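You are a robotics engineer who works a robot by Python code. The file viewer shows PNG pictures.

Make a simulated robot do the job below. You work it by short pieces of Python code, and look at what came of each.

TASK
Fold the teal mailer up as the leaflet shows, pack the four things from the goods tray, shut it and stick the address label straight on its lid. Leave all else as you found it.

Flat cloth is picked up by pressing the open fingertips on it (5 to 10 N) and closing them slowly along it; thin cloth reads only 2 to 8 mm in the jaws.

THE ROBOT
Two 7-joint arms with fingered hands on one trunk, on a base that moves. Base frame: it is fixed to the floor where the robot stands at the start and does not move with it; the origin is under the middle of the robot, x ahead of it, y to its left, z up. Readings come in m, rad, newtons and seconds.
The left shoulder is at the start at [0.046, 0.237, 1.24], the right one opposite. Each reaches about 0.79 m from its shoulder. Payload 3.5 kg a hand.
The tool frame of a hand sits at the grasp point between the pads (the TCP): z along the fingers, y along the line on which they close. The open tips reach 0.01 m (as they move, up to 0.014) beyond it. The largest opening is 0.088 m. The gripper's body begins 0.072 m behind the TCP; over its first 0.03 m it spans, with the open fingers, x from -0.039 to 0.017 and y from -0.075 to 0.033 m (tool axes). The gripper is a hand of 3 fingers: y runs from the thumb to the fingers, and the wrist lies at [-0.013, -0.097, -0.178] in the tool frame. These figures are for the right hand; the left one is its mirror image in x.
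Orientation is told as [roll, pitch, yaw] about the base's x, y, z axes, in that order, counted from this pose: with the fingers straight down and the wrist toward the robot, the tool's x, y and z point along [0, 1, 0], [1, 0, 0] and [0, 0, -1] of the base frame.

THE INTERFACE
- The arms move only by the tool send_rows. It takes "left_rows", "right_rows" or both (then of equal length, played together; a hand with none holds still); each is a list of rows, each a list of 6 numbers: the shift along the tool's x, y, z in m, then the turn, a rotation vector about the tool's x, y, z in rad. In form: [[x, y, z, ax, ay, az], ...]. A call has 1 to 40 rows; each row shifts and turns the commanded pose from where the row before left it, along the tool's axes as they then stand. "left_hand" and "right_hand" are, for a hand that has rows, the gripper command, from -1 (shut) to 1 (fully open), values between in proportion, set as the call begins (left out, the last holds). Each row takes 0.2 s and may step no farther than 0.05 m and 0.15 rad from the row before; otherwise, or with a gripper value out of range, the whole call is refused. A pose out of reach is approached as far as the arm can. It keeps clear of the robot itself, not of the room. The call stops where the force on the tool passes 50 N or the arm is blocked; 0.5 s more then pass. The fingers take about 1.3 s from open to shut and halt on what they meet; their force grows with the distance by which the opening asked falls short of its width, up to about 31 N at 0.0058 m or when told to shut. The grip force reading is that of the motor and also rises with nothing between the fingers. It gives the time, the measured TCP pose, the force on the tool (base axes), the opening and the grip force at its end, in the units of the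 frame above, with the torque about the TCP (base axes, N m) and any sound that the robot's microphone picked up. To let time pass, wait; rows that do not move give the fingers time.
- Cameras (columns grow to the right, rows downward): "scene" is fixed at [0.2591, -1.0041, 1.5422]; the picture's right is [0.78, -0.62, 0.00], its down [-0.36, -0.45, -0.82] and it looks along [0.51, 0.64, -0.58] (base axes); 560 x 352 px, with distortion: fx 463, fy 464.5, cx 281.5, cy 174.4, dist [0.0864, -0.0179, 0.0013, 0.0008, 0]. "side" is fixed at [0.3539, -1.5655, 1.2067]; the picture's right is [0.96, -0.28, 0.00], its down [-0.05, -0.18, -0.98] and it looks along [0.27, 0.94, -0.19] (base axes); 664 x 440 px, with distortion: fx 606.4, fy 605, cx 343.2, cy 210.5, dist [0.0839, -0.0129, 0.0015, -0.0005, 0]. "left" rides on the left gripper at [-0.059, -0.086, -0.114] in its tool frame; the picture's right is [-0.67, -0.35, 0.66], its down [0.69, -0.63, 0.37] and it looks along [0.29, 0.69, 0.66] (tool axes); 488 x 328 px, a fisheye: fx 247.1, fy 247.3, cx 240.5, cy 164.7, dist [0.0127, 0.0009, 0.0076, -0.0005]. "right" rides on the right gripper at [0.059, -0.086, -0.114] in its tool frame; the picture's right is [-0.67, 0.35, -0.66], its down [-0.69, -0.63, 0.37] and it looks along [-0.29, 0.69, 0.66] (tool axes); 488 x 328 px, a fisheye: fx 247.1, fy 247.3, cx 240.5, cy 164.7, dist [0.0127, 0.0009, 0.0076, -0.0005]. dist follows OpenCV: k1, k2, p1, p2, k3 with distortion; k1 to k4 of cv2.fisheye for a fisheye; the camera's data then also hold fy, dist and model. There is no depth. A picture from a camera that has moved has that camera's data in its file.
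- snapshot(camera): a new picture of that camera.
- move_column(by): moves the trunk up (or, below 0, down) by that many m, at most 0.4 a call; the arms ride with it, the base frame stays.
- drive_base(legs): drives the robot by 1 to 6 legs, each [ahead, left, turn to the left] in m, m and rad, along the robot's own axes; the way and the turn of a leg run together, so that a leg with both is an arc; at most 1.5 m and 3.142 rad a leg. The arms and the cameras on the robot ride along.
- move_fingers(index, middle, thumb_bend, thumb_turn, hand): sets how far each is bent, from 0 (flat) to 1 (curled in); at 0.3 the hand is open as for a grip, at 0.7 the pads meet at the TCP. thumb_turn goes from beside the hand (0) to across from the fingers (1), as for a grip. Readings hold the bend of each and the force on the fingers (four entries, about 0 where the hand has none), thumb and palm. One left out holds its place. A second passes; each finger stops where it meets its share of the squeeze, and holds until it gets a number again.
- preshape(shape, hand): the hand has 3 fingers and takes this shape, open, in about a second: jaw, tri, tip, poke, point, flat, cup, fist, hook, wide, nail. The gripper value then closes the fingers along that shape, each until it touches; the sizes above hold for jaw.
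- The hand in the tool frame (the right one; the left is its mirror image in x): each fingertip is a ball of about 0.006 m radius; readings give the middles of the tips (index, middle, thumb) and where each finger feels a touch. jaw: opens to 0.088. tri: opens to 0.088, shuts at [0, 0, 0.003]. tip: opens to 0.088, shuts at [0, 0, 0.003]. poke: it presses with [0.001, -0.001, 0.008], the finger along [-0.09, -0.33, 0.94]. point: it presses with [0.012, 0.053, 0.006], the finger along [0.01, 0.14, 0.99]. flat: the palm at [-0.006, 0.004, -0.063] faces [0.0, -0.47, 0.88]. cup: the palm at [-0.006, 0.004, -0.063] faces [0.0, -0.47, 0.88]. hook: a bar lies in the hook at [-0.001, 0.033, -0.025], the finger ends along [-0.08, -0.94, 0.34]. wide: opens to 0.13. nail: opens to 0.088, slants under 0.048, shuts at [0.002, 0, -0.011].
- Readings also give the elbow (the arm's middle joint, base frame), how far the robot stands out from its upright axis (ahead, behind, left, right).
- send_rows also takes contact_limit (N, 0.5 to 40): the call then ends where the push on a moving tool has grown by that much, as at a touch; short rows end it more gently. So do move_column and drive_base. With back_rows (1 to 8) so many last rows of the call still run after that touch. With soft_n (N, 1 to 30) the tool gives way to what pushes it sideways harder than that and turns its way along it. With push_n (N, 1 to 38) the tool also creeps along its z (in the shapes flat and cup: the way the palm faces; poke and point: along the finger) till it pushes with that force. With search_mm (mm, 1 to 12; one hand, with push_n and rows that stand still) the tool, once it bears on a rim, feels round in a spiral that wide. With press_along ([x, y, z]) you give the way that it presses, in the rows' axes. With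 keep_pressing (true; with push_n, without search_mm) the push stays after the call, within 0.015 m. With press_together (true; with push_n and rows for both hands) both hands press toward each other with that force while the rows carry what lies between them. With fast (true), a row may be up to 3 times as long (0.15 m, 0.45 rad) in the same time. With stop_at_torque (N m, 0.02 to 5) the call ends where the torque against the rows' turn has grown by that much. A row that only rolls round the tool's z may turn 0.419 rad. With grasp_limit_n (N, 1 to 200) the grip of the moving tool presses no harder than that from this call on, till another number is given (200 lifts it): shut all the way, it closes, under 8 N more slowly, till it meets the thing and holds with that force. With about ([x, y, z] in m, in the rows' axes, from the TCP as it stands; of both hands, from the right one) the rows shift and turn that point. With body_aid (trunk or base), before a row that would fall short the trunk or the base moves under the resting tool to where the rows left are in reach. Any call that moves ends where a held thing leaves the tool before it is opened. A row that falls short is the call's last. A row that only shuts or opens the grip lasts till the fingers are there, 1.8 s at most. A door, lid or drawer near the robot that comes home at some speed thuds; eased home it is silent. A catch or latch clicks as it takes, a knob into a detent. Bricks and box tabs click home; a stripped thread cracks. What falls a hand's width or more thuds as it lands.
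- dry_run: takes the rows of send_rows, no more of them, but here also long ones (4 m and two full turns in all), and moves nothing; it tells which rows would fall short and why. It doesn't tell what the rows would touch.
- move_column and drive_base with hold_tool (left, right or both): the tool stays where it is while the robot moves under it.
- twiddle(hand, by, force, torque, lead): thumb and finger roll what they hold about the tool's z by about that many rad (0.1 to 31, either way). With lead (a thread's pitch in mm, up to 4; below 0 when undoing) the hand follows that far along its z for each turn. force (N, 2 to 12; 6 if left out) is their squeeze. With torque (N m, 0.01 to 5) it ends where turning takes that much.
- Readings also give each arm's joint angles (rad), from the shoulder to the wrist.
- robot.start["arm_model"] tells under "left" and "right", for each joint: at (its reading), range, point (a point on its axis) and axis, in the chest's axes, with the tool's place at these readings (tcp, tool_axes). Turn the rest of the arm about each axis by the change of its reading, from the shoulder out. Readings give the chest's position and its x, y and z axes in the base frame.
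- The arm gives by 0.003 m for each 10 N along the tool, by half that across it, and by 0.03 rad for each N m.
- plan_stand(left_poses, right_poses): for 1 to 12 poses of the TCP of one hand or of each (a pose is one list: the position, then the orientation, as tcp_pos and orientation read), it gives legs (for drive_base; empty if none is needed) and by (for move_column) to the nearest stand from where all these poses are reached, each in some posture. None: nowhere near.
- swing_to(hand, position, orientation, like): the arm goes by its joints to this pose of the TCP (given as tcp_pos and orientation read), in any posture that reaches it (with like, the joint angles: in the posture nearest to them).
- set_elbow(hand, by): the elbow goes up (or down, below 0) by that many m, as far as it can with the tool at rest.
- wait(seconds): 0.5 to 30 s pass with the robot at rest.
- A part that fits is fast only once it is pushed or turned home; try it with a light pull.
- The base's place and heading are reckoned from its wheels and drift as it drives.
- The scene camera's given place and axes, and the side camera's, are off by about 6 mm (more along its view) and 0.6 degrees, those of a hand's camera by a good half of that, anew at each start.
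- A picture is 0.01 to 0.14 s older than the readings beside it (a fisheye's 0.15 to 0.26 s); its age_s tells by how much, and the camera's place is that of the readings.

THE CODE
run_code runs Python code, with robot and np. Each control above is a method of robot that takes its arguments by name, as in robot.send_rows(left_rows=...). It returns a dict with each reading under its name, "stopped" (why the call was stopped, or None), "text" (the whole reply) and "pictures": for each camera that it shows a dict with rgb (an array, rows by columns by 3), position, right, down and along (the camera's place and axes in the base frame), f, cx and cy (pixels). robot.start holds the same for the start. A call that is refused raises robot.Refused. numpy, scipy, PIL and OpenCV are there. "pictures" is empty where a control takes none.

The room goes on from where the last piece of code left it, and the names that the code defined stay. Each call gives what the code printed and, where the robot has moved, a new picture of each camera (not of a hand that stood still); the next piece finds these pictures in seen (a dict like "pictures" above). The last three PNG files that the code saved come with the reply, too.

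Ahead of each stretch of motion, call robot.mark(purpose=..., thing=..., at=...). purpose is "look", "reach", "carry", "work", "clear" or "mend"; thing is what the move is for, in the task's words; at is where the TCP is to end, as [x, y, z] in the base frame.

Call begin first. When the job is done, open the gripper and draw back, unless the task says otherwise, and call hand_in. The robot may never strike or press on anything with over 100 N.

Request:
begin()

```text
The code runs in /workdir/runs/start0.
t: 0.0
left_tcp_pos: [0.5586, 0.0882, 1.1267]
left_orientation: [-0.001, 0.0, -0.001]
left_force: [0.8, -0.5, -1.2]
left_ft_torque: [-0.01, 0.02, 0.02]
left_opening: 0.0878
left_grip_force: 0.1
left_shape: jaw
left_bend: [0.3, 0.3, 0.3, 0.97]
left_finger forces: [0.1, 0.1, 0.0, 0.0, 0.1, 0.0]
left_fingertips: [[-0.0046, 0.0496, 0.0025], [0.0095, 0.0503, 0.003], [0.0003, -0.0495, 0.0013]]
left_joint angles: [1.107, 0.328, -0.363, 1.662, 1.339, -2.449, 1.628]
left_elbow: [0.3203, 0.2683, 1.1181]
right_tcp_pos: [0.4213, -0.2344, 1.0381]
right_orientation: [-0.001, 0.003, 0.001]
right_force: [-0.7, -1.1, 0.0]
right_ft_torque: [0.0, 0.01, 0.0]
right_opening: 0.0873
right_grip_force: 0.1
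right_shape: jaw
right_bend: [0.3, 0.3, 0.3, 0.97]
right_finger forces: [0.0, 0.0, 0.1, 0.1, 0.1, 0.0]
right_fingertips: [[0.005, 0.0483, 0.002], [-0.0085, 0.0506, 0.0032], [-0.0007, -0.05, 0.0006]]
right_joint angles: [0.55, -0.22, 0.325, 2.337, 1.058, -2.866, 0.963]
right_elbow: [0.1854, -0.1668, 0.9807]
trunk travel left (down, up): [-0.307, 0.147]
robot x, y, heading: [0.0016, -0.0023, -0.002]
stands out: [0.622, 0.23, 0.335, 0.312]
chest position: [-0.0084, 0.0002, 1.2317]
chest axes: [[0.9981, 0.0, -0.0616], [0.0, 1.0, 0.0], [0.0616, 0.0, 0.9981]]
at 0 s; pictures: scene, right, left, side
```

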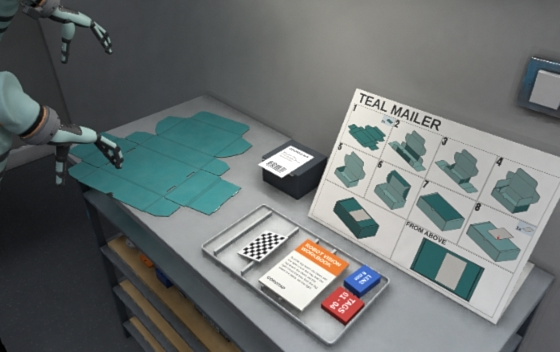

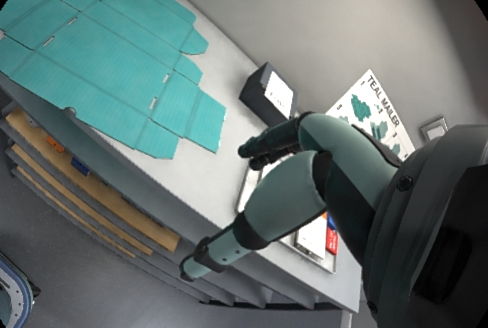

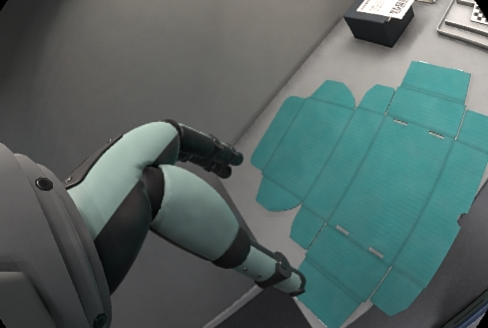

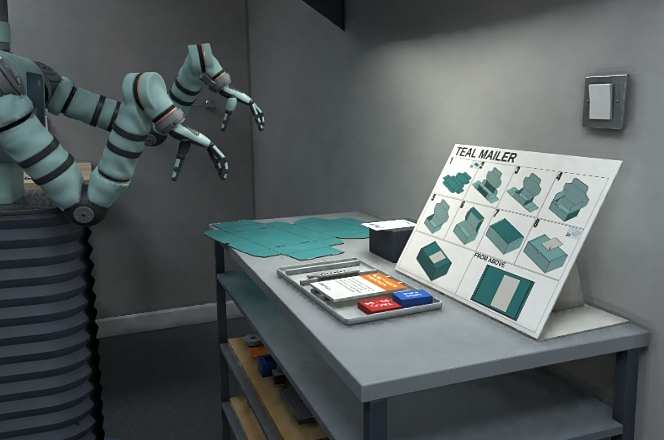

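```python
from PIL import Image
import cv2, os, json
print(os.getcwd())
S=robot.start
print(S.keys())
for k,p in S['pictures'].items():
    print(k,{a:(b if a!='rgb' else b.shape) for a,b in p.items()})
def crop(p,box,s,name):
    im=Image.fromarray(p['rgb'] if isinstance(p,dict) else p).crop(box)
    im=im.resize((int(im.width*s),int(im.height*s)),Image.BICUBIC); im.save(name); return im
crop(S['pictures']['scene'],(300,80,560,330),5,'a.png')
crop(S['pictures']['side'],(390,135,630,345),5,'b.png')
crop(S['pictures']['scene'],(50,90,400,350),4,'c.png')
print(S['arm_model'])
```

```text
/workdir/runs/start0
dict_keys(['stopped', 'text', 't', 'left_tcp_pos', 'left_orientation', 'left_force', 'left_ft_torque', 'left_opening', 'left_grip_force', 'left_shape', 'left_bend', 'left_finger forces', 'left_fingertips', 'left_joint angles', 'left_elbow', 'right_tcp_pos', 'right_orientation', 'right_force', 'right_ft_torque', 'right_opening', 'right_grip_force', 'right_shape', 'right_bend', 'right_finger forces', 'right_fingertips', 'right_joint angles', 'right_elbow', 'trunk travel left (down, up)', 'robot x, y, heading', 'stands out', 'chest position', 'chest axes', 'pictures', 'arm_model'])
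scene {'position': array([ 0.2591, -1.0041,  1.5422]), 'right': array([ 0.783 , -0.6221,  0.    ]), 'down': array([-0.3602, -0.4534, -0.8153]), 'along': array([ 0.5071,  0.6383, -0.5791]), 'f': 463.0, 'cx': 281.5, 'cy': 174.4, 'fy': 464.5, 'dist': array([ 0.0864, -0.0179,  0.0013,  0.0008,  0.    ]), 'model': 'radial', 'age_s': 0.079, 'rgb': (352, 560, 3)}
right {'position': array([ 0.3351, -0.1773,  1.1545]), 'right': array([ 0.3504, -0.6697,  0.6548]), 'down': array([-0.6295, -0.6861, -0.3649]), 'along': array([ 0.6936, -0.2842, -0.662 ]), 'f': 247.1, 'cx': 240.5, 'cy': 164.7, 'fy': 247.3, 'dist': array([ 0.0127,  0.0009,  0.0076, -0.0005]), 'model': 'fisheye', 'age_s': 0.205, 'rgb': (328, 488, 3)}
left {'position': array([0.4729, 0.0289, 1.2404]), 'right': array([-0.3492, -0.6697, -0.6554]), 'down': array([-0.6293,  0.6858, -0.3655]), 'along': array([ 0.6943,  0.2848, -0.6609]), 'f': 247.1, 'cx': 240.5, 'cy': 164.7, 'fy': 247.3, 'dist': array([ 0.0127,  0.0009,  0.0076, -0.0005]), 'model': 'fisheye', 'age_s': 0.235, 'rgb': (328, 488, 3)}
side {'position': array([ 0.3539, -1.5655,  1.2067]), 'right': array([ 0.9602, -0.2791,  0.    ]), 'down': array([-0.0519, -0.1787, -0.9825]), 'along': array([ 0.2743,  0.9435, -0.1861]), 'f': 606.4, 'cx': 343.2, 'cy': 210.5, 'fy': 605.0, 'dist': array([ 0.0839, -0.0129,  0.0015, -0.0005,  0.    ]), 'model': 'radial', 'age_s': 0.103, 'rgb': (440, 664, 3)}
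{'left': {'at': [1.10689, 0.32795, -0.36338, 1.66068, 1.33779, -2.44852, 1.62909], 'range': [[-1.15192, 2.96706], [-0.40143, 2.56563], [-2.56563, 2.56563], [0.03491, 2.51327], [-2.86234, 2.86234], [-2.86234, 2.86234], [-3.00197, 3.00197]], 'point': [[0.0367, 0.173, 0.0011], [0.0544, 0.2372, 0.0116], [0.1353, 0.2515, -0.026], [0.3362, 0.2681, -0.0939], [0.3945, 0.2166, -0.0378], [0.4612, 0.1005, 0.1032], [0.497, 0.1005, 0.0614]], 'axis': [[0.0008, -0.9553, -0.2955], [0.4452, -0.2643, 0.8555], [-0.895, -0.1588, 0.4167], [-0.1341, -0.7953, -0.5912], [-0.3433, 0.597, -0.7251], [-0.9817, 0.0505, -0.1834], [-0.6513, 0.0, 0.7589]], 'slides': [False, False, False, False, False, False, False], 'tcp': [0.5692, 0.0878, -0.0682], 'tool_axes': [[0.0001, 1.0, 0.0001], [0.998, -0.0001, 0.0634], [0.0634, 0.0001, -0.998]]}, 'right': {'at': [0.55048, -0.21974, 0.32533, 2.3363, 1.05767, -2.86513, 0.96255], 'range': [[-1.15192, 2.96706], [-0.40143, 2.56563], [-2.56563, 2.56563], [0.03491, 2.51327], [-2.86234, 2.86234], [-2.86234, 2.86234], [-3.00197, 3.00197]], 'point': [[0.0367, -0.173, 0.0011], [0.0471, -0.2395, 0.0039], [0.0883, -0.2164, -0.0731], [0.2102, -0.167, -0.2404], [0.2672, -0.1916, -0.1672], [0.3304, -0.2482, 0.0076], [0.3662, -0.2482, -0.0341]], 'axis': [[-0.0008, -0.9553, 0.2955], [-0.8509, -0.1546, -0.502], [0.4563, 0.2558, -0.8523], [-0.0255, -0.9536, -0.2999], [0.3251, -0.2916, 0.8996], [0.865, -0.4949, 0.083], [0.651, -0.0001, -0.7591]], 'slides': [False, False, False, False, False, False, False], 'tcp': [0.4383, -0.2356, -0.1637], 'tool_axes': [[0.0001, 1.0, -0.0001], [0.998, -0.0001, 0.0631], [0.0631, -0.0001, -0.998]]}}
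at 0 s; pictures: a.png, b.png, c.png
```

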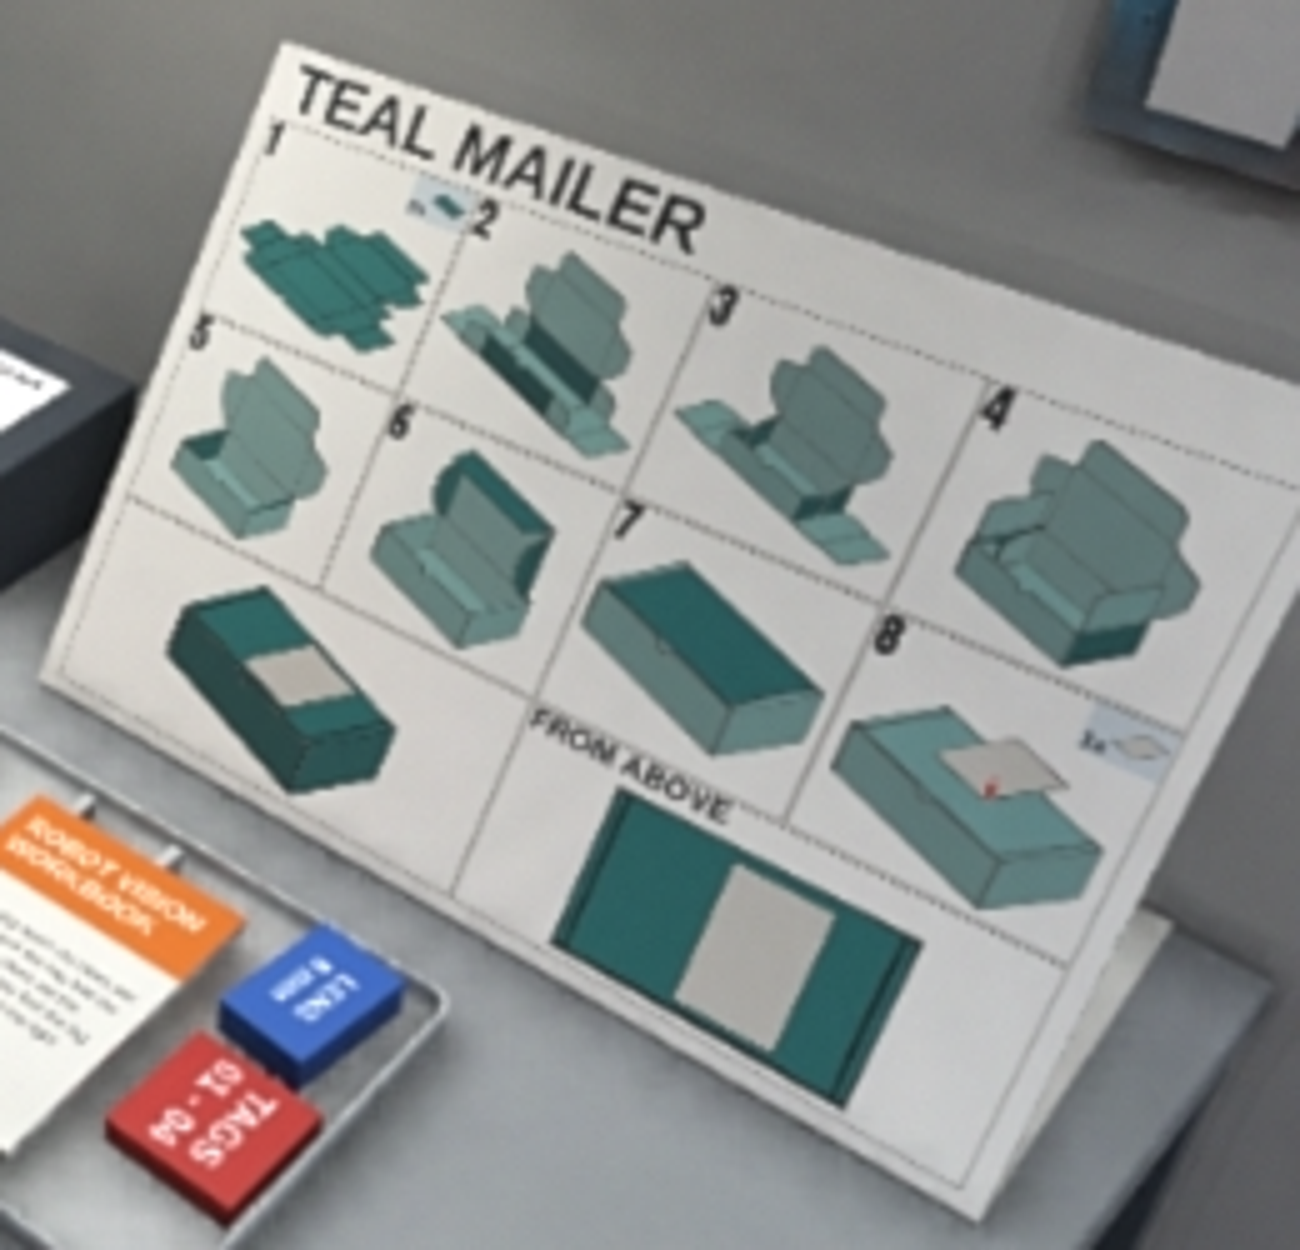

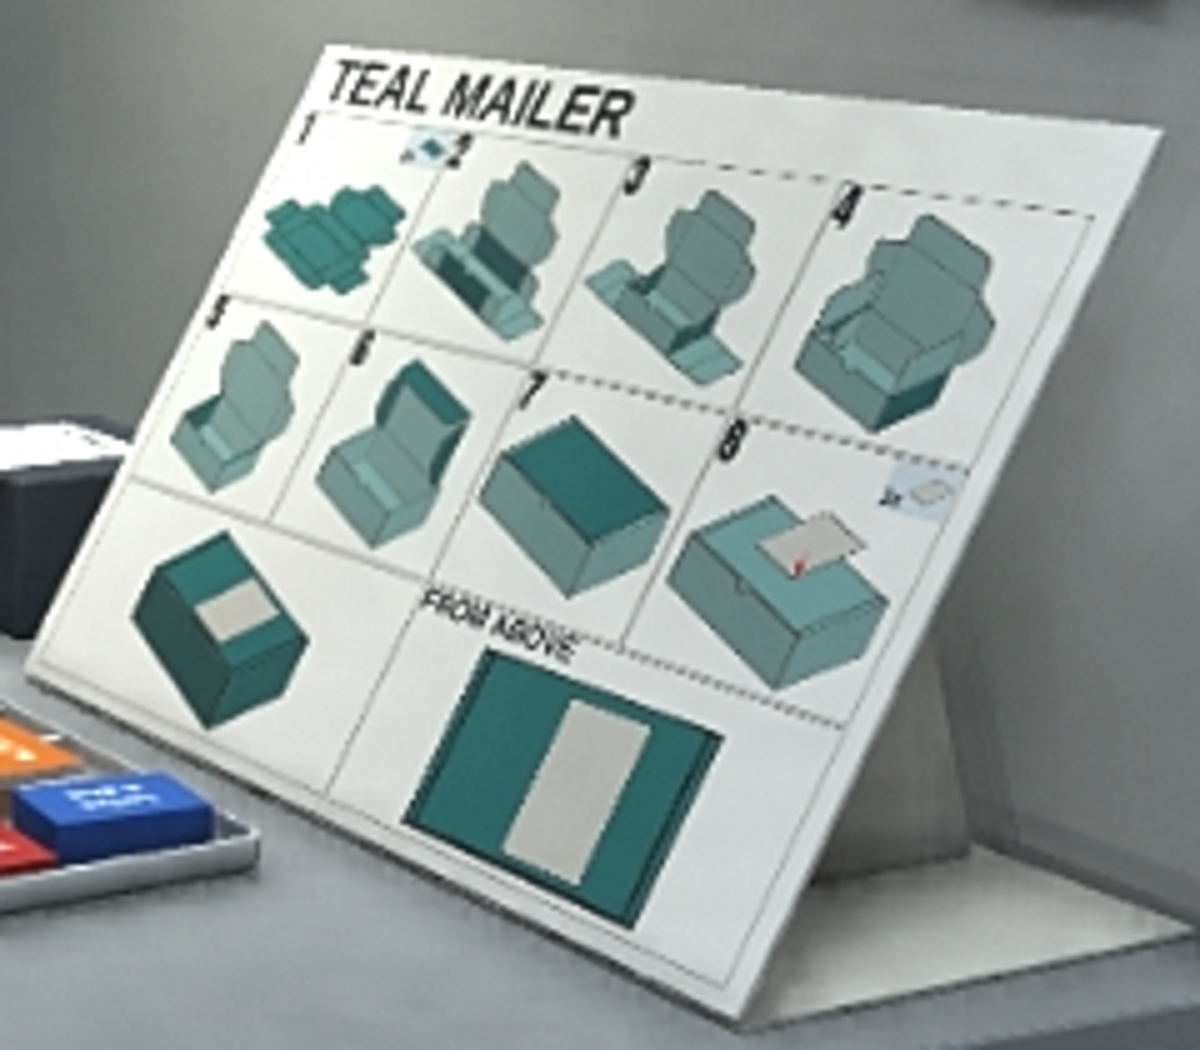

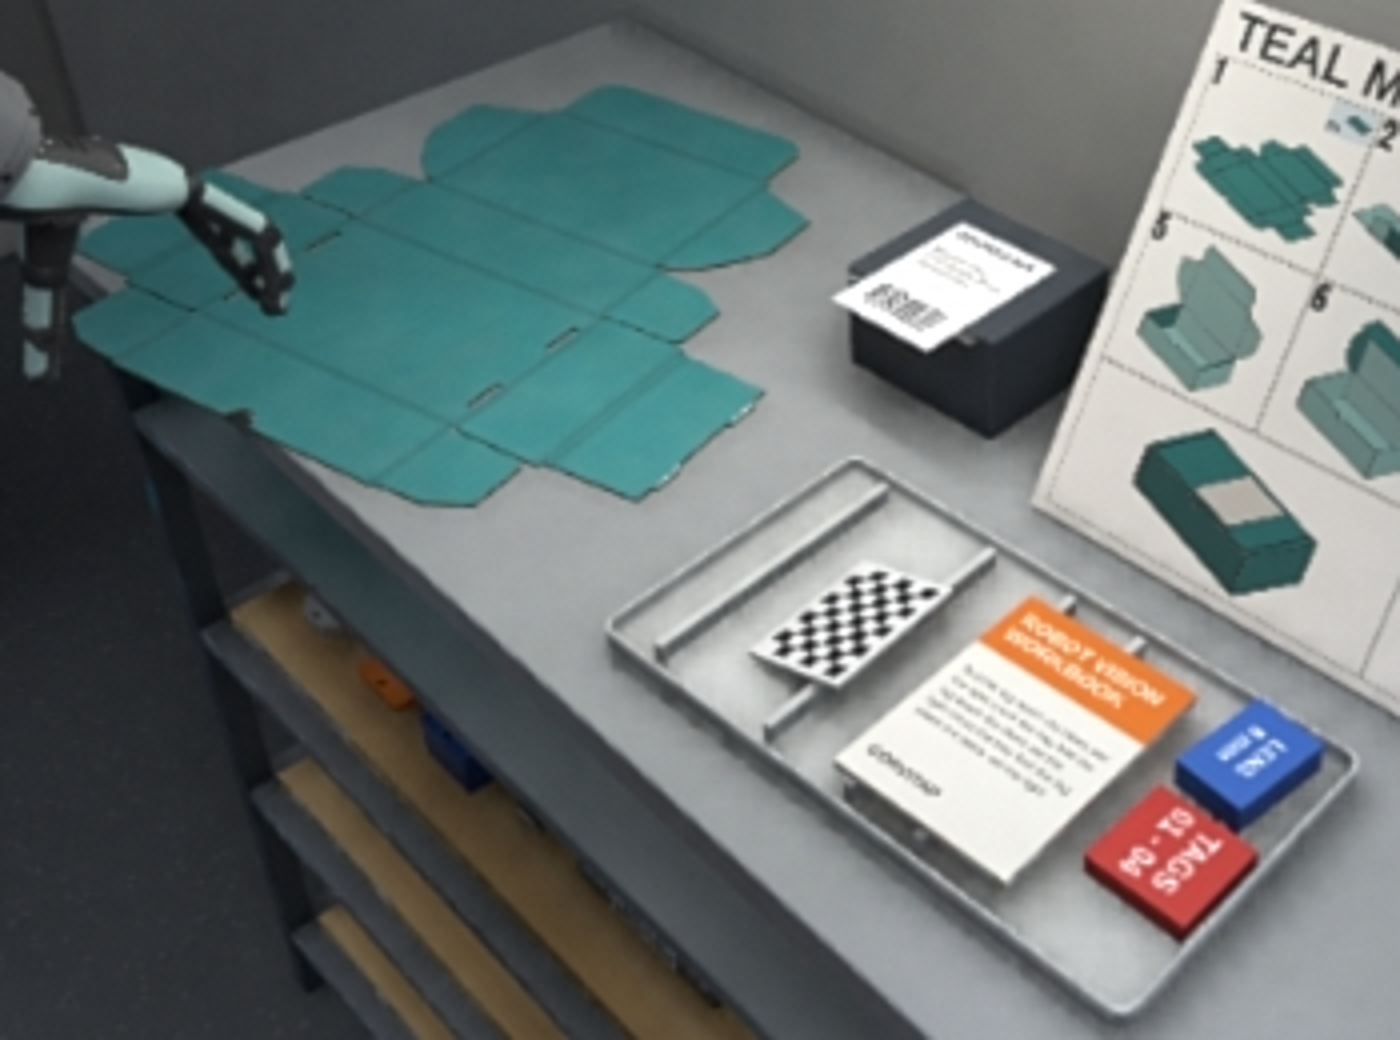

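```python
import time
def snap(cam,n=1):
    acc=None
    for i in range(n):
        r=robot.snapshot(camera=cam); p=r['pictures'][cam]
        acc=p['rgb'].astype(float) if acc is None else acc+p['rgb']
    p=dict(p); p['rgb']=(acc/n).round().astype(np.uint8); p['t']=r.get('t'); return p
P0={c:snap(c,8) for c in ['scene','side','left','right']}
print([P0[c]['t'] for c in P0])
def Rcam(p): return np.array([p['right'],p['down'],p['along']])
def Kof(p): return np.array([[p['f'],0,p['cx']],[0,p['fy'],p['cy']],[0,0,1.]])
def proj(p,X):
    X=np.atleast_2d(np.array(X,float)); Xc=(X-p['position'])@Rcam(p).T
    if p['model']=='fisheye':
        r=np.hypot(Xc[:,0],Xc[:,1])+1e-12; th=np.arctan2(r,Xc[:,2]); k=p['dist']
        td=th*(1+k[0]*th**2+k[1]*th**4+k[2]*th**6+k[3]*th**8)
        return np.c_[p['f']*td*Xc[:,0]/r+p['cx'],p['fy']*td*Xc[:,1]/r+p['cy']]
    uv,_=cv2.projectPoints(Xc.reshape(-1,1,3),np.zeros(3),np.zeros(3),Kof(p),np.array(p['dist'],float)); return uv.reshape(-1,2)
def ray(p,uv):
    uv=np.atleast_2d(np.array(uv,float))
    if p['model']=='fisheye':
        x=(uv[:,0]-p['cx'])/p['f']; y=(uv[:,1]-p['cy'])/p['fy']; td=np.hypot(x,y)+1e-12; th=td.copy(); k=p['dist']
        for i in range(20): th=td/(1+k[0]*th**2+k[1]*th**4+k[2]*th**6+k[3]*th**8)
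        d=np.c_[np.sin(th)*x/td,np.sin(th)*y/td,np.cos(th)]
    else:
        u=cv2.undistortPoints(uv.reshape(-1,1,2),Kof(p),np.array(p['dist'],float)).reshape(-1,2); d=np.c_[u,np.ones(len(u))]
    d=d@Rcam(p); return d/np.linalg.norm(d,axis=1)[:,None]
def onz(p,uv,z):
    d=ray(p,uv); t=(z-p['position'][2])/d[:,2]; return p['position']+d*t[:,None]
def tri(obs):
    A=np.zeros((3,3)); b=np.zeros(3)
    for p,uv in obs:
        d=ray(p,uv)[0]; M=np.eye(3)-np.outer(d,d); A+=M; b+=M@p['position']
    X=np.linalg.solve(A,b); return X,[np.round(proj(p,X)[0]-uv,1) for p,uv in obs]
from PIL import ImageDraw
def gcrop(p,box,s,name,step=10,pts=None,lines=None,gamma=1.0):
    a=p['rgb'] if isinstance(p,dict) else p
    if gamma!=1: a=(255*(a/255.)**gamma).astype(np.uint8)
    im=Image.fromarray(a).crop(box); im=im.resize((int(im.width*s),int(im.height*s)),Image.LANCZOS); d=ImageDraw.Draw(im)
    f=lambda u,v:((u-box[0]+.5)*s,(v-box[1]+.5)*s)
    if step:
        for u in range(-(-box[0]//step)*step,box[2],step):
            x=f(u,0)[0]; d.line([(x,0),(x,8)],fill=(255,255,0)); d.text((x+2,8),str(u),fill=(255,255,0))
        for v in range(-(-box[1]//step)*step,box[3],step):
            y=f(0,v)[1]; d.line([(0,y),(8,y)],fill=(255,255,0)); d.text((10,y-5),str(v),fill=(255,255,0))
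    if pts is not None:
        for u,v in proj(p,pts):
            x,y=f(u,v); d.ellipse([x-3,y-3,x+3,y+3],outline=(255,0,0))
    if lines is not None:
        for L in lines:
            L=np.array(L,float); Q=np.concatenate([np.linspace(L[i],L[i+1],8) for i in range(len(L)-1)])
            d.line([f(u,v) for u,v in proj(p,Q)],fill=(255,60,60))
    im.save(name); return im
gcrop(P0['left'],(230,20,488,328),4.5,'a.png',20)
gcrop(P0['right'],(0,0,320,200),4.5,'b.png',20)
gcrop(P0['scene'],(50,90,330,240),5,'c.png',20)
```

```text
[None, None, None, None]
at 0 s; pictures: a.png, b.png, c.png
```

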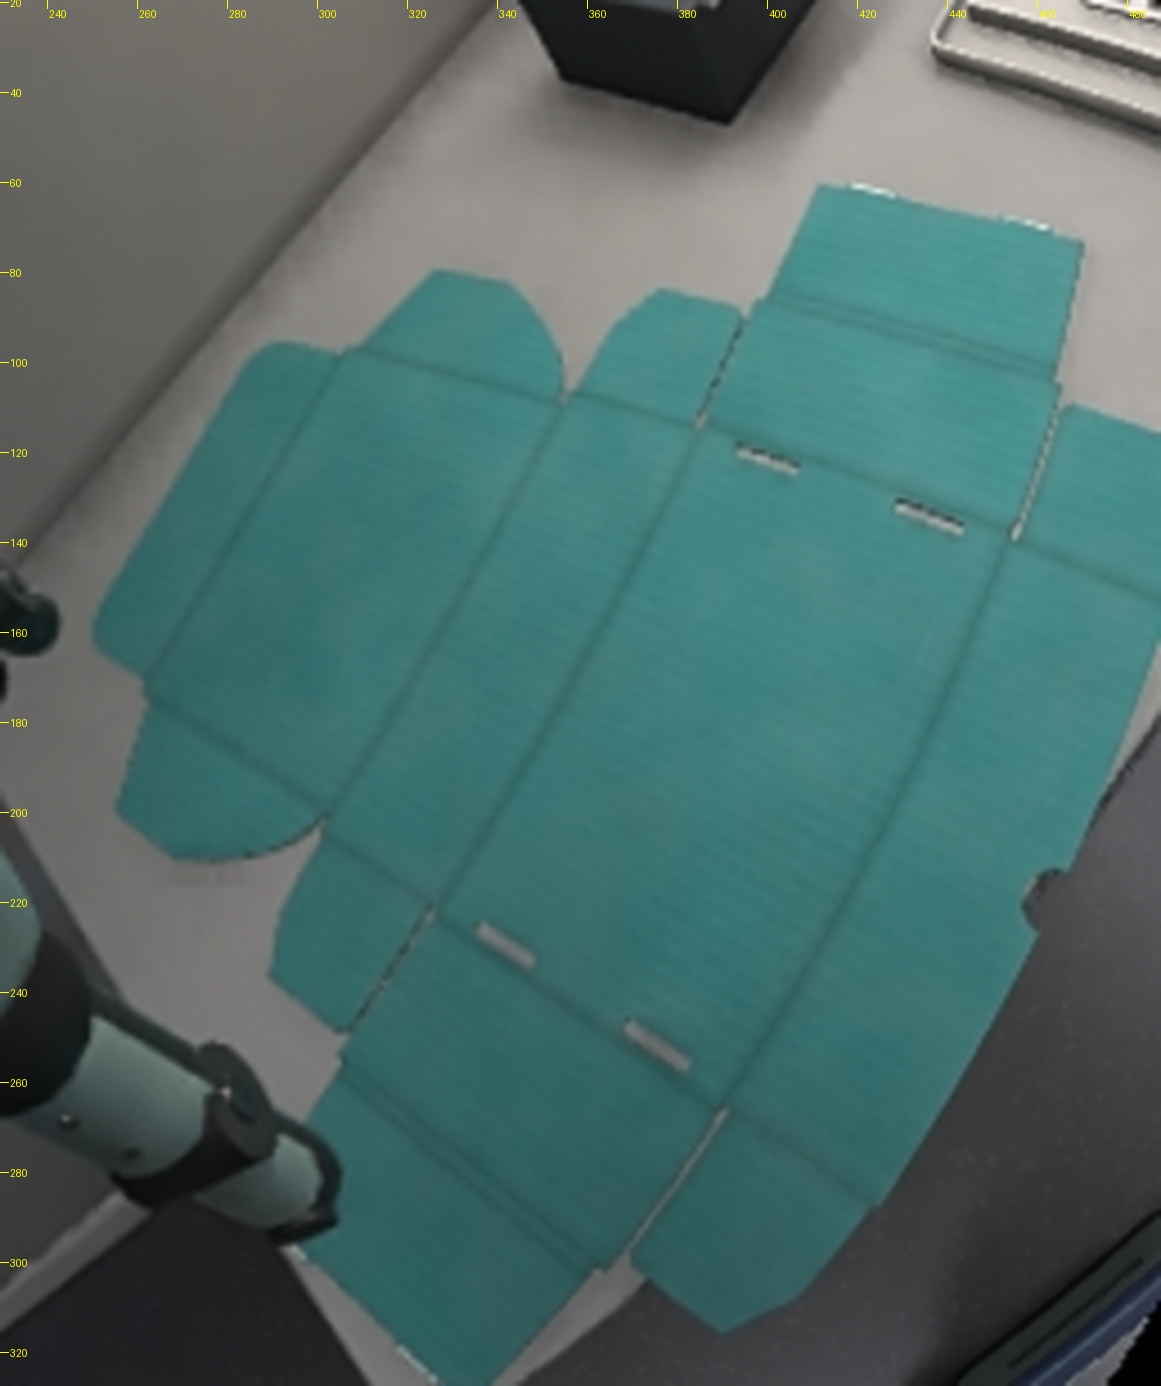

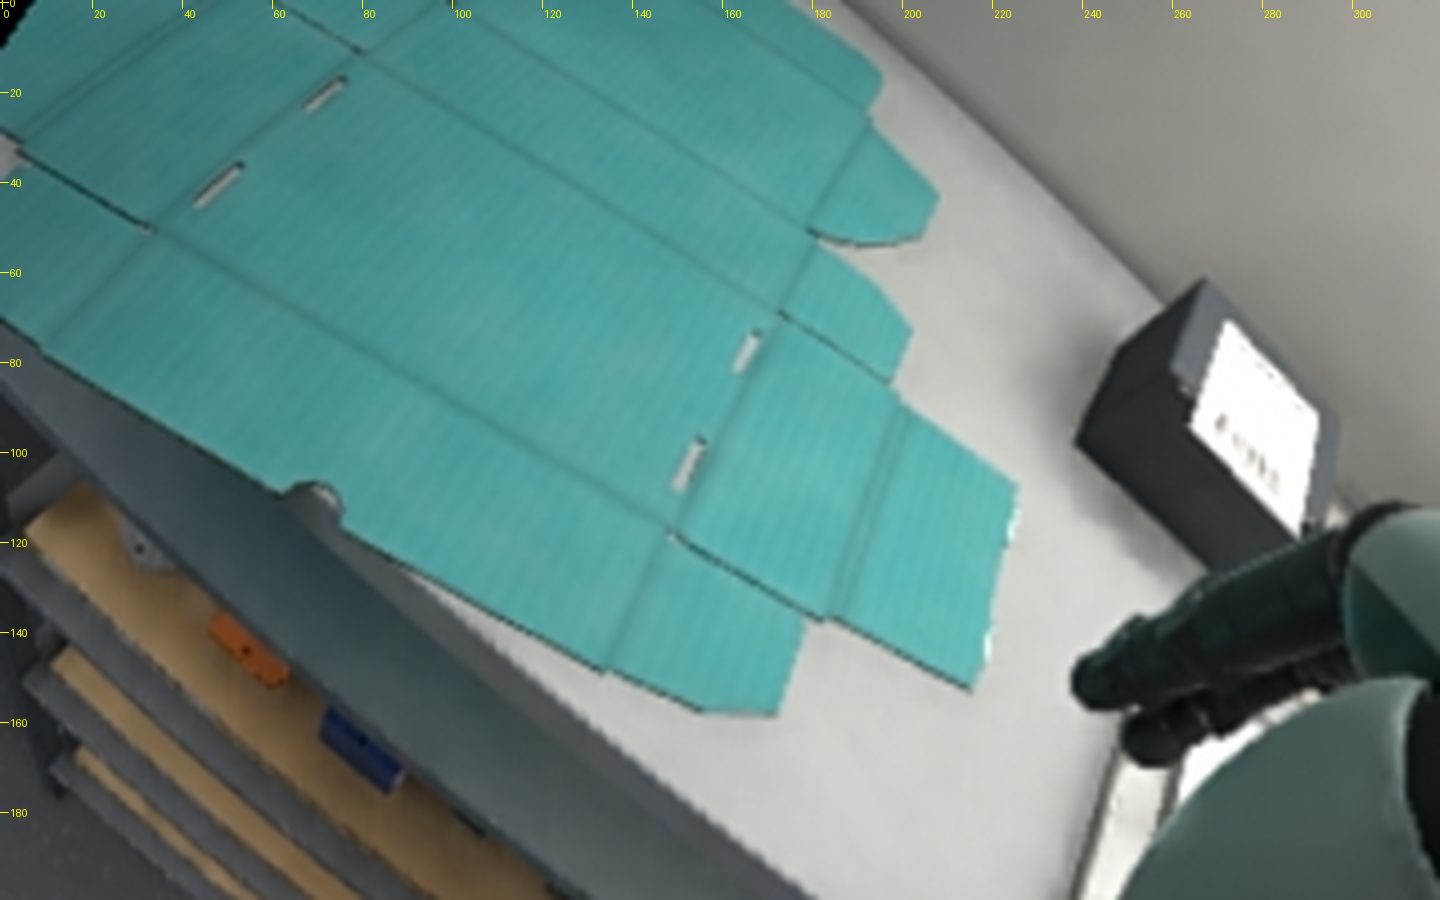

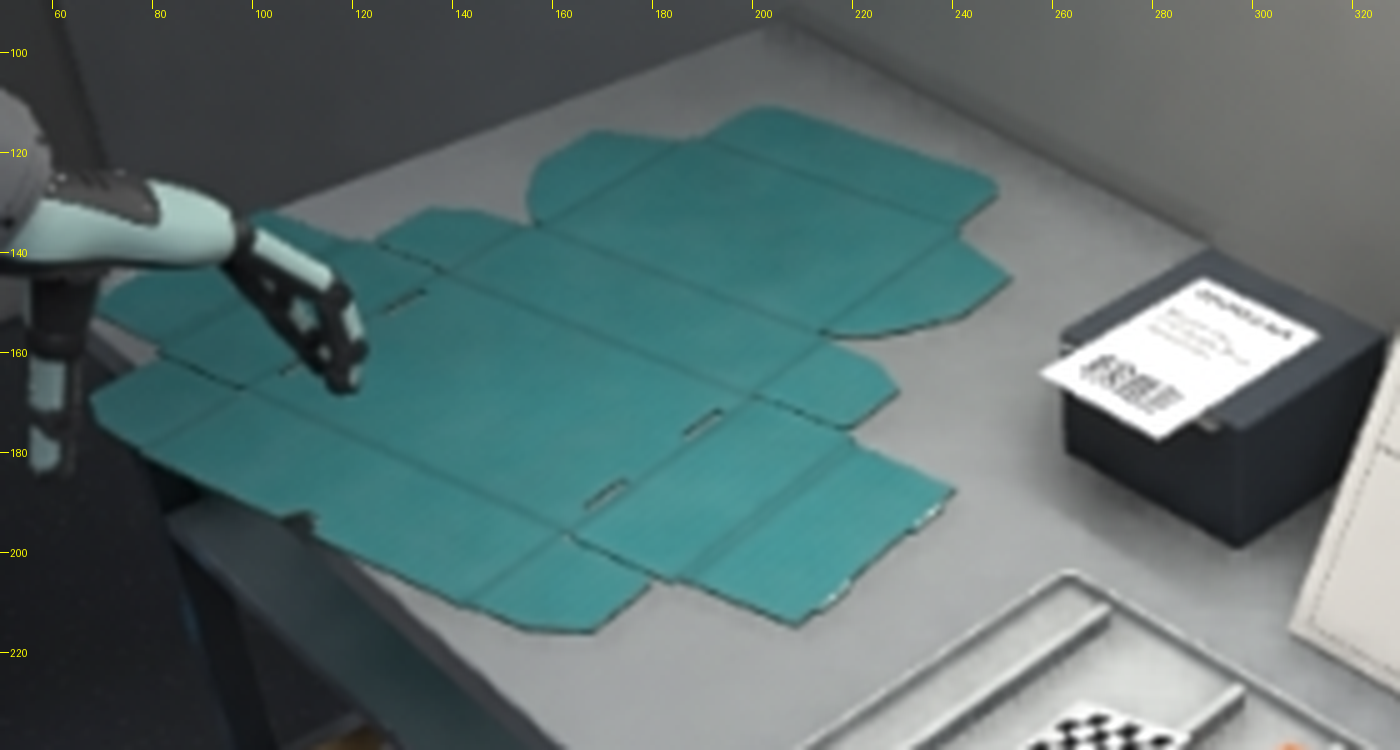

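```python
def px(box,s,x,y): return np.array([box[0]+x/s-.5,box[1]+y/s-.5])
L=lambda x,y:(P0['left'],px((230,20),4.5,x,y))
Rr=lambda x,y:(P0['right'],px((0,0),4.5,x,y))
Sc=lambda x,y:(P0['scene'],px((50,90),5,x,y))
pts={'base FR':[L(1014,541),Rr(672,537),Sc(566,535)],
'base BR':[L(701,428),Rr(779,312),Sc(753,395)],
'base BL':[L(435,909),Rr(364,52),Sc(445,270)],
'base FL':[L(727,1106),Rr(155,230),Sc(246,387)],
'Rflap F':[L(1083,243),Rr(971,690),Sc(798,626)],
'Rflap B':[L(819,184),Rr(1018,486),Sc(957,490)],
'lidhinge R':[L(564,402),Rr(808,231),Sc(820,332)],
'lid tip R':[L(345,351),Rr(870,117),Sc(958,232)],
'disp bottom':[L(729,124),Rr(1075,441),Sc(1064,452)],
'slot1':[L(929,516),Rr(689,465),Sc(606,493)],
'slot2':[L(767,459),Rr(747,353),Sc(702,422)],
}
for k,o in pts.items():
    X,e=tri(o); X2,_=tri(o[:2]); print(k,X.round(4),e,X2.round(4))
def topview(p,z,xr,yr,res=0.0005):
    xs=np.arange(xr[1],xr[0],-res); ys=np.arange(yr[1],yr[0],-res)
    X,Y=np.meshgrid(xs,ys,indexing='ij'); Q=np.c_[X.ravel(),Y.ravel(),np.full(X.size,z)]
    uv=proj(p,Q).astype(np.float32).reshape(X.shape+(2,))
    a=cv2.remap(p['rgb'],uv[...,0],uv[...,1],cv2.INTER_CUBIC)
    im=Image.fromarray(a); d=ImageDraw.Draw(im)
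    for x in np.arange(np.ceil(xr[0]*20)/20,xr[1],.05):
        r=(xr[1]-x)/res; d.line([(0,r),(12,r)],fill=(255,255,0)); d.text((14,r-5),'%.2f'%x,fill=(255,255,0))
        for y in np.arange(np.ceil(yr[0]*20)/20,yr[1],.05):
            c=(yr[1]-y)/res; d.line([(c-3,r),(c+3,r)],fill=(255,255,0)); d.line([(c,r-3),(c,r+3)],fill=(255,255,0))
    for y in np.arange(np.ceil(yr[0]*20)/20,yr[1],.05):
        c=(yr[1]-y)/res; d.text((c-10,2),'%.2f'%y,fill=(255,255,0))
    return im
```

```text
base FR [ 0.5809 -0.1368  0.8505] [array([-0.8, -0.4]), array([ 0.9, -0.6]), array([-1. ,  0.9])] [ 0.5791 -0.1368  0.8506]
base BR [ 0.7075 -0.0925  0.8514] [array([-1.7,  0.1]), array([ 2.1, -0.2]), array([-1.5,  1.4])] [ 0.7016 -0.0923  0.8543]
base BL [0.6331 0.109  0.8577] [array([-0.5, -0.1]), array([ 1.5, -1.8]), array([-0.8,  1.6])] [0.6336 0.1101 0.8525]
base FL [0.5082 0.0653 0.8578] [array([0.6, 0.3]), array([ 0.5, -2.3]), array([0. , 1.1])] [0.5093 0.0668 0.8511]
Rflap F [ 0.6337 -0.2601  0.8483] [array([-1.8,  0.9]), array([2.3, 0.8]), array([-1.4,  0.5])] [ 0.6273 -0.256   0.8554]
Rflap B [ 0.7476 -0.2219  0.8482] [array([-1.8,  0.6]), array([2.1, 0.4]), array([-1.4,  1.1])] [ 0.7391 -0.2189  0.8539]
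lidhinge R [ 0.7653 -0.0651  0.8515] [array([-1.6,  0.3]), array([ 2.2, -0.6]), array([-1.3,  1.9])] [ 0.7596 -0.0654  0.8528]
lid tip R [ 0.8873 -0.0194  0.8482] [array([-1.6,  0.5]), array([ 2. , -0.1]), array([-1.1,  1.7])] [ 0.8774 -0.0204  0.852 ]
disp bottom [ 0.8081 -0.2294  0.8484] [array([-1.8,  0.8]), array([2.2, 0.6]), array([-1.3,  1.1])] [ 0.7967 -0.2254  0.8557]
slot1 [ 0.6098 -0.1216  0.8524] [array([-0.8,  0.4]), array([ 1.8, -0.7]), array([-1.1,  1. ])] [ 0.6077 -0.1216  0.8525]
slot2 [ 0.6748 -0.0992  0.8524] [array([-1.1,  0.3]), array([ 2. , -0.8]), array([-1.2,  1.4])] [ 0.6717 -0.0992  0.8525]
at 0 s; pictures: none, as the robot has not moved
```

```python
topview(P0['left'],0.853,(0.38,1.0),(-0.35,0.35),0.0005).save('a.png')
topview(P0['scene'],0.853,(0.38,1.1),(-0.95,0.35),0.0008).save('b.png')
gcrop(P0['side'],(190,200,470,340),5,'c.png',20)
```

```text
at 0 s; pictures: a.png, b.png, c.png
```

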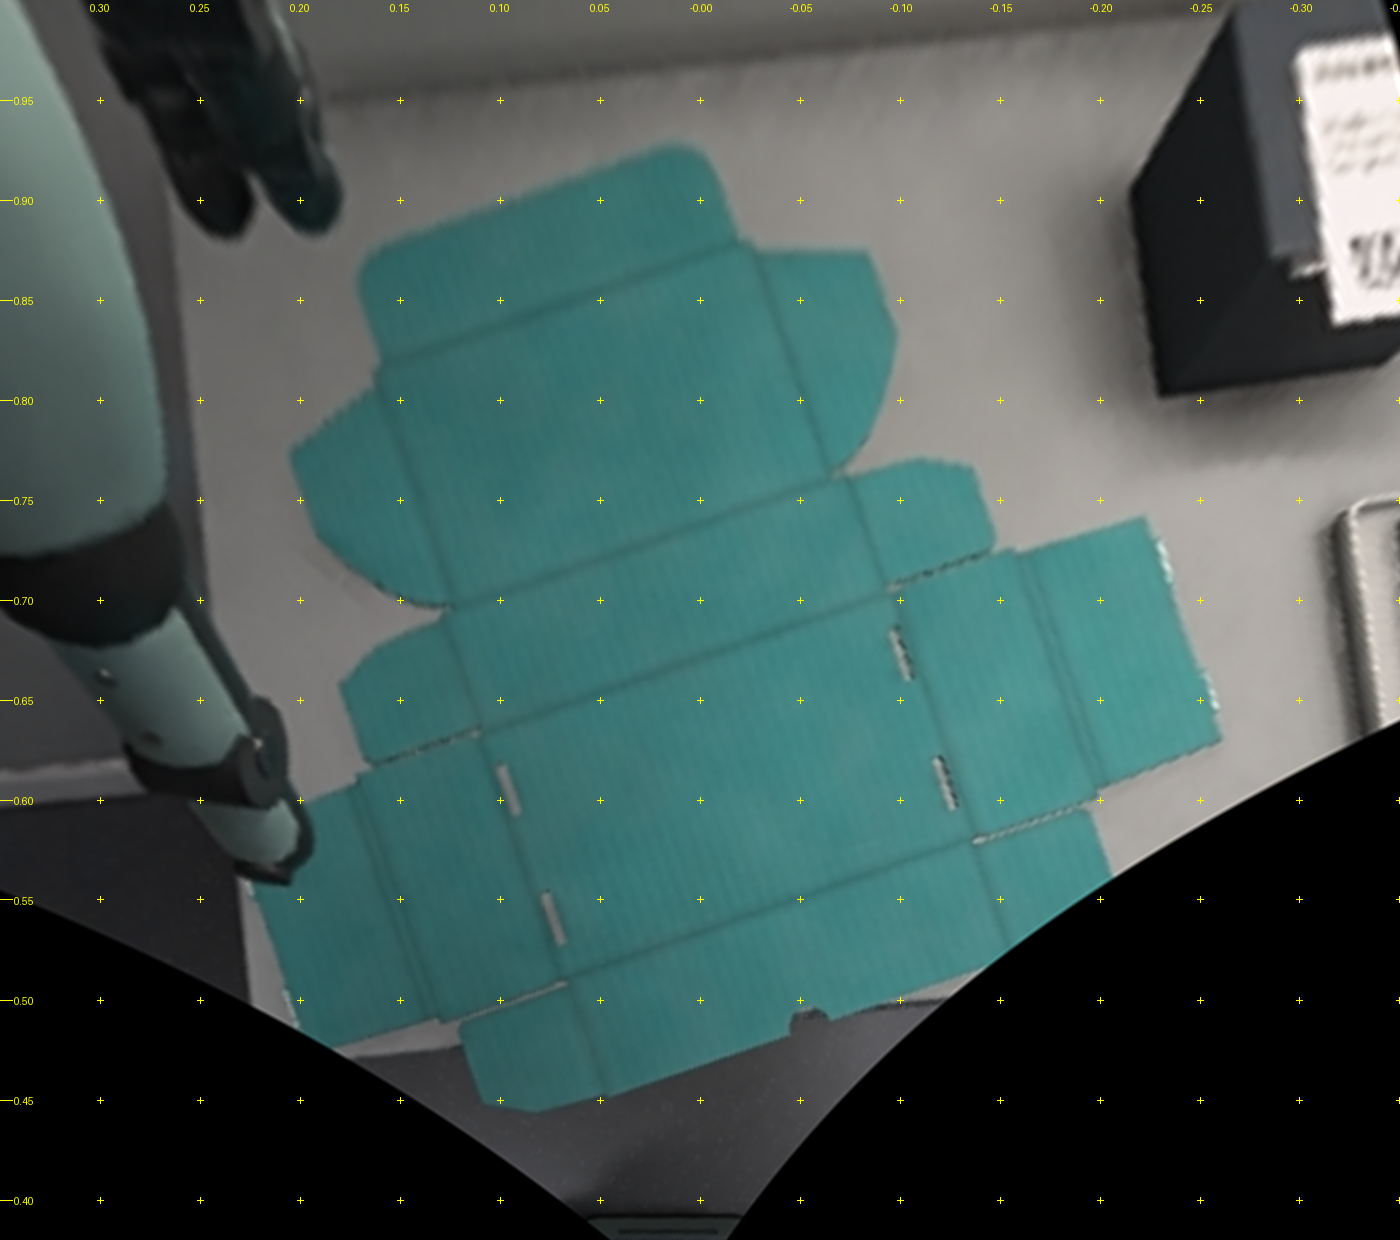

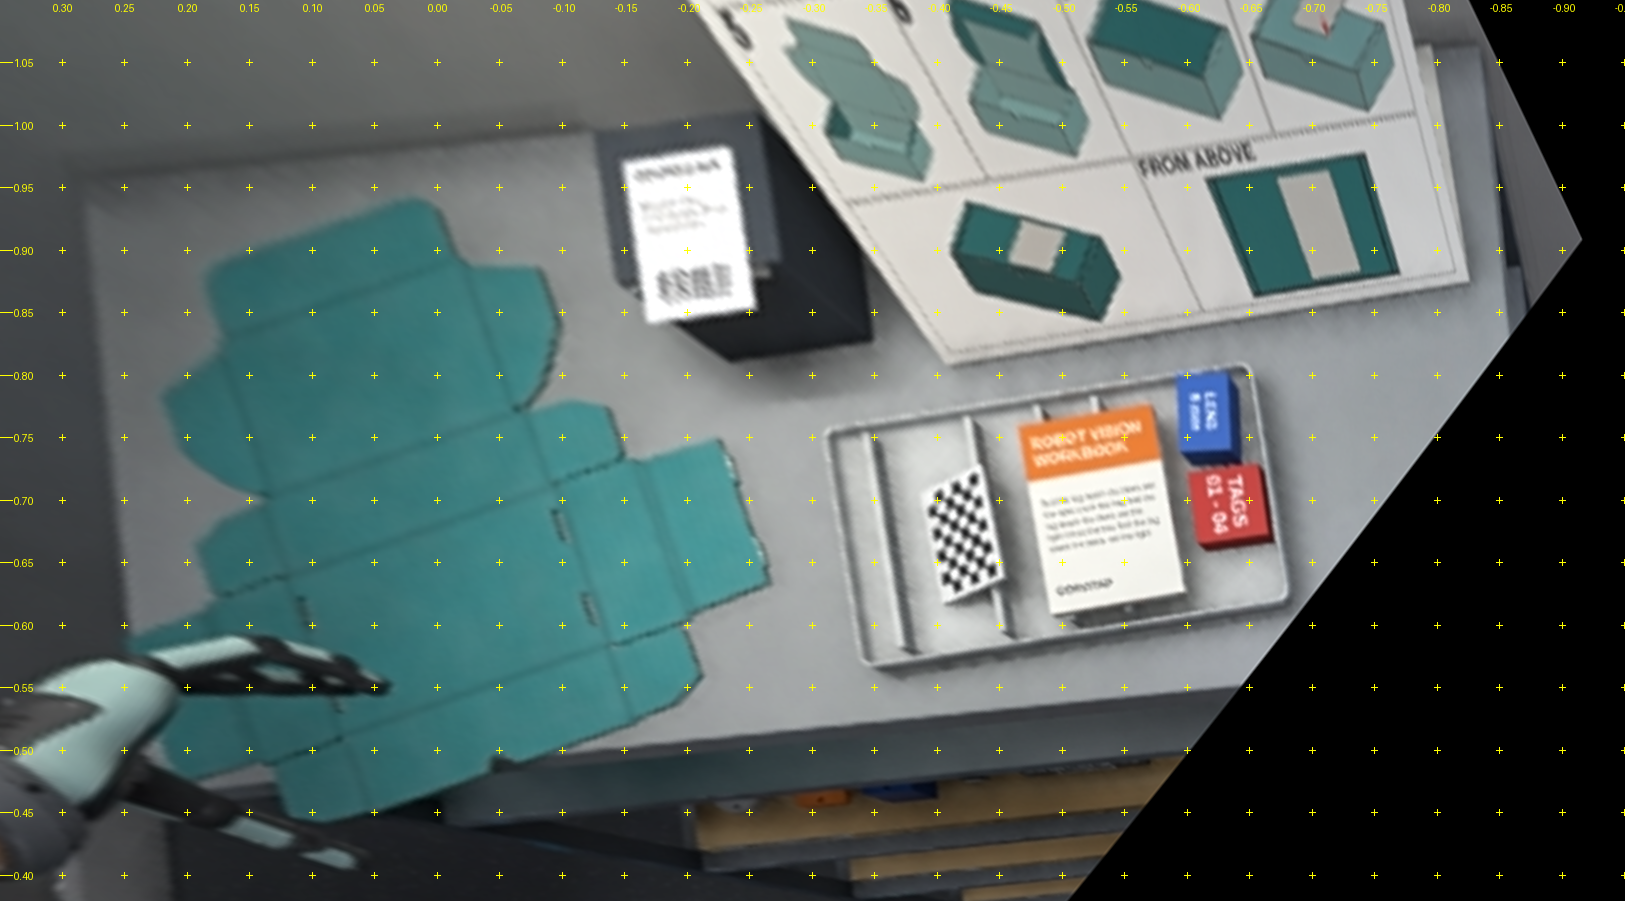

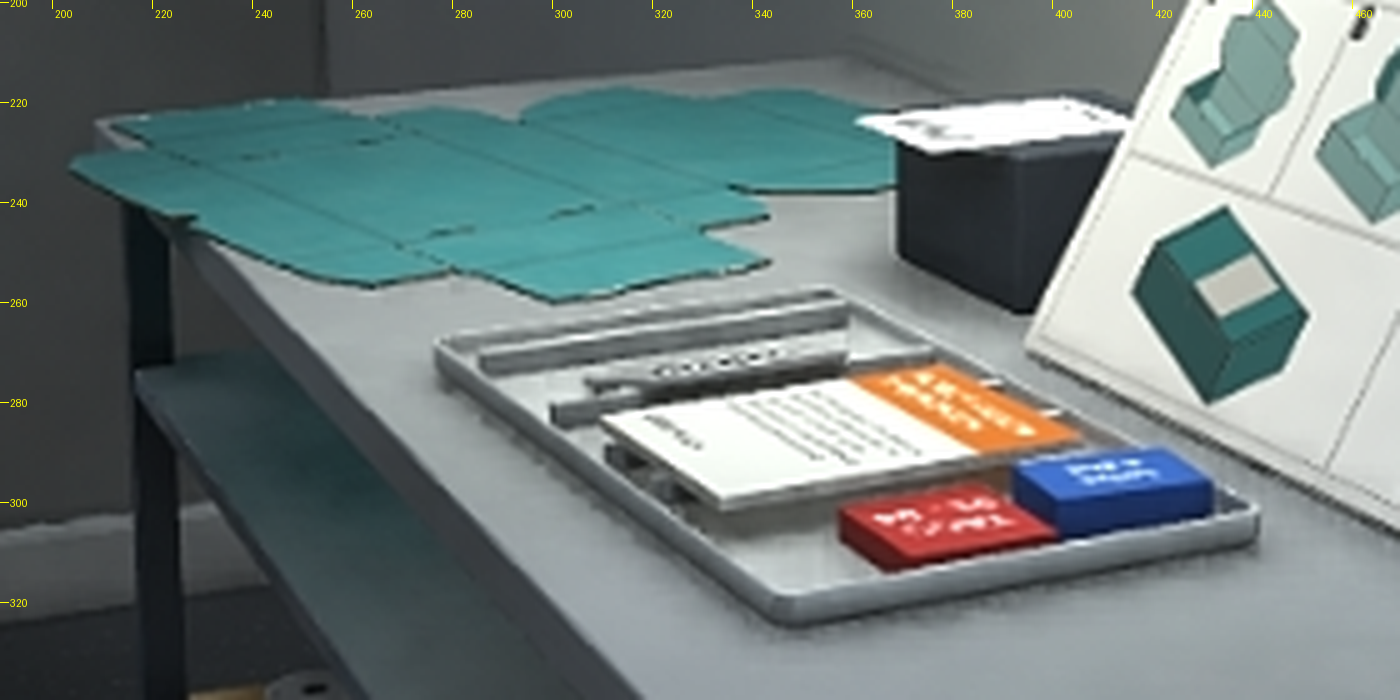

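```python
gcrop(P0['right'],(165,95,400,300),6,'a.png',20,gamma=0.6)
gcrop(P0['left'],(90,105,320,310),6,'b.png',20,gamma=0.6)
gcrop(P0['side'],(100,30,280,200),7,'c.png',20,gamma=0.7)
print([m for m in dir(robot) if not m.startswith('_')])
```

```text
['Refused', 'start']
at 0 s; pictures: a.png, b.png, c.png
```

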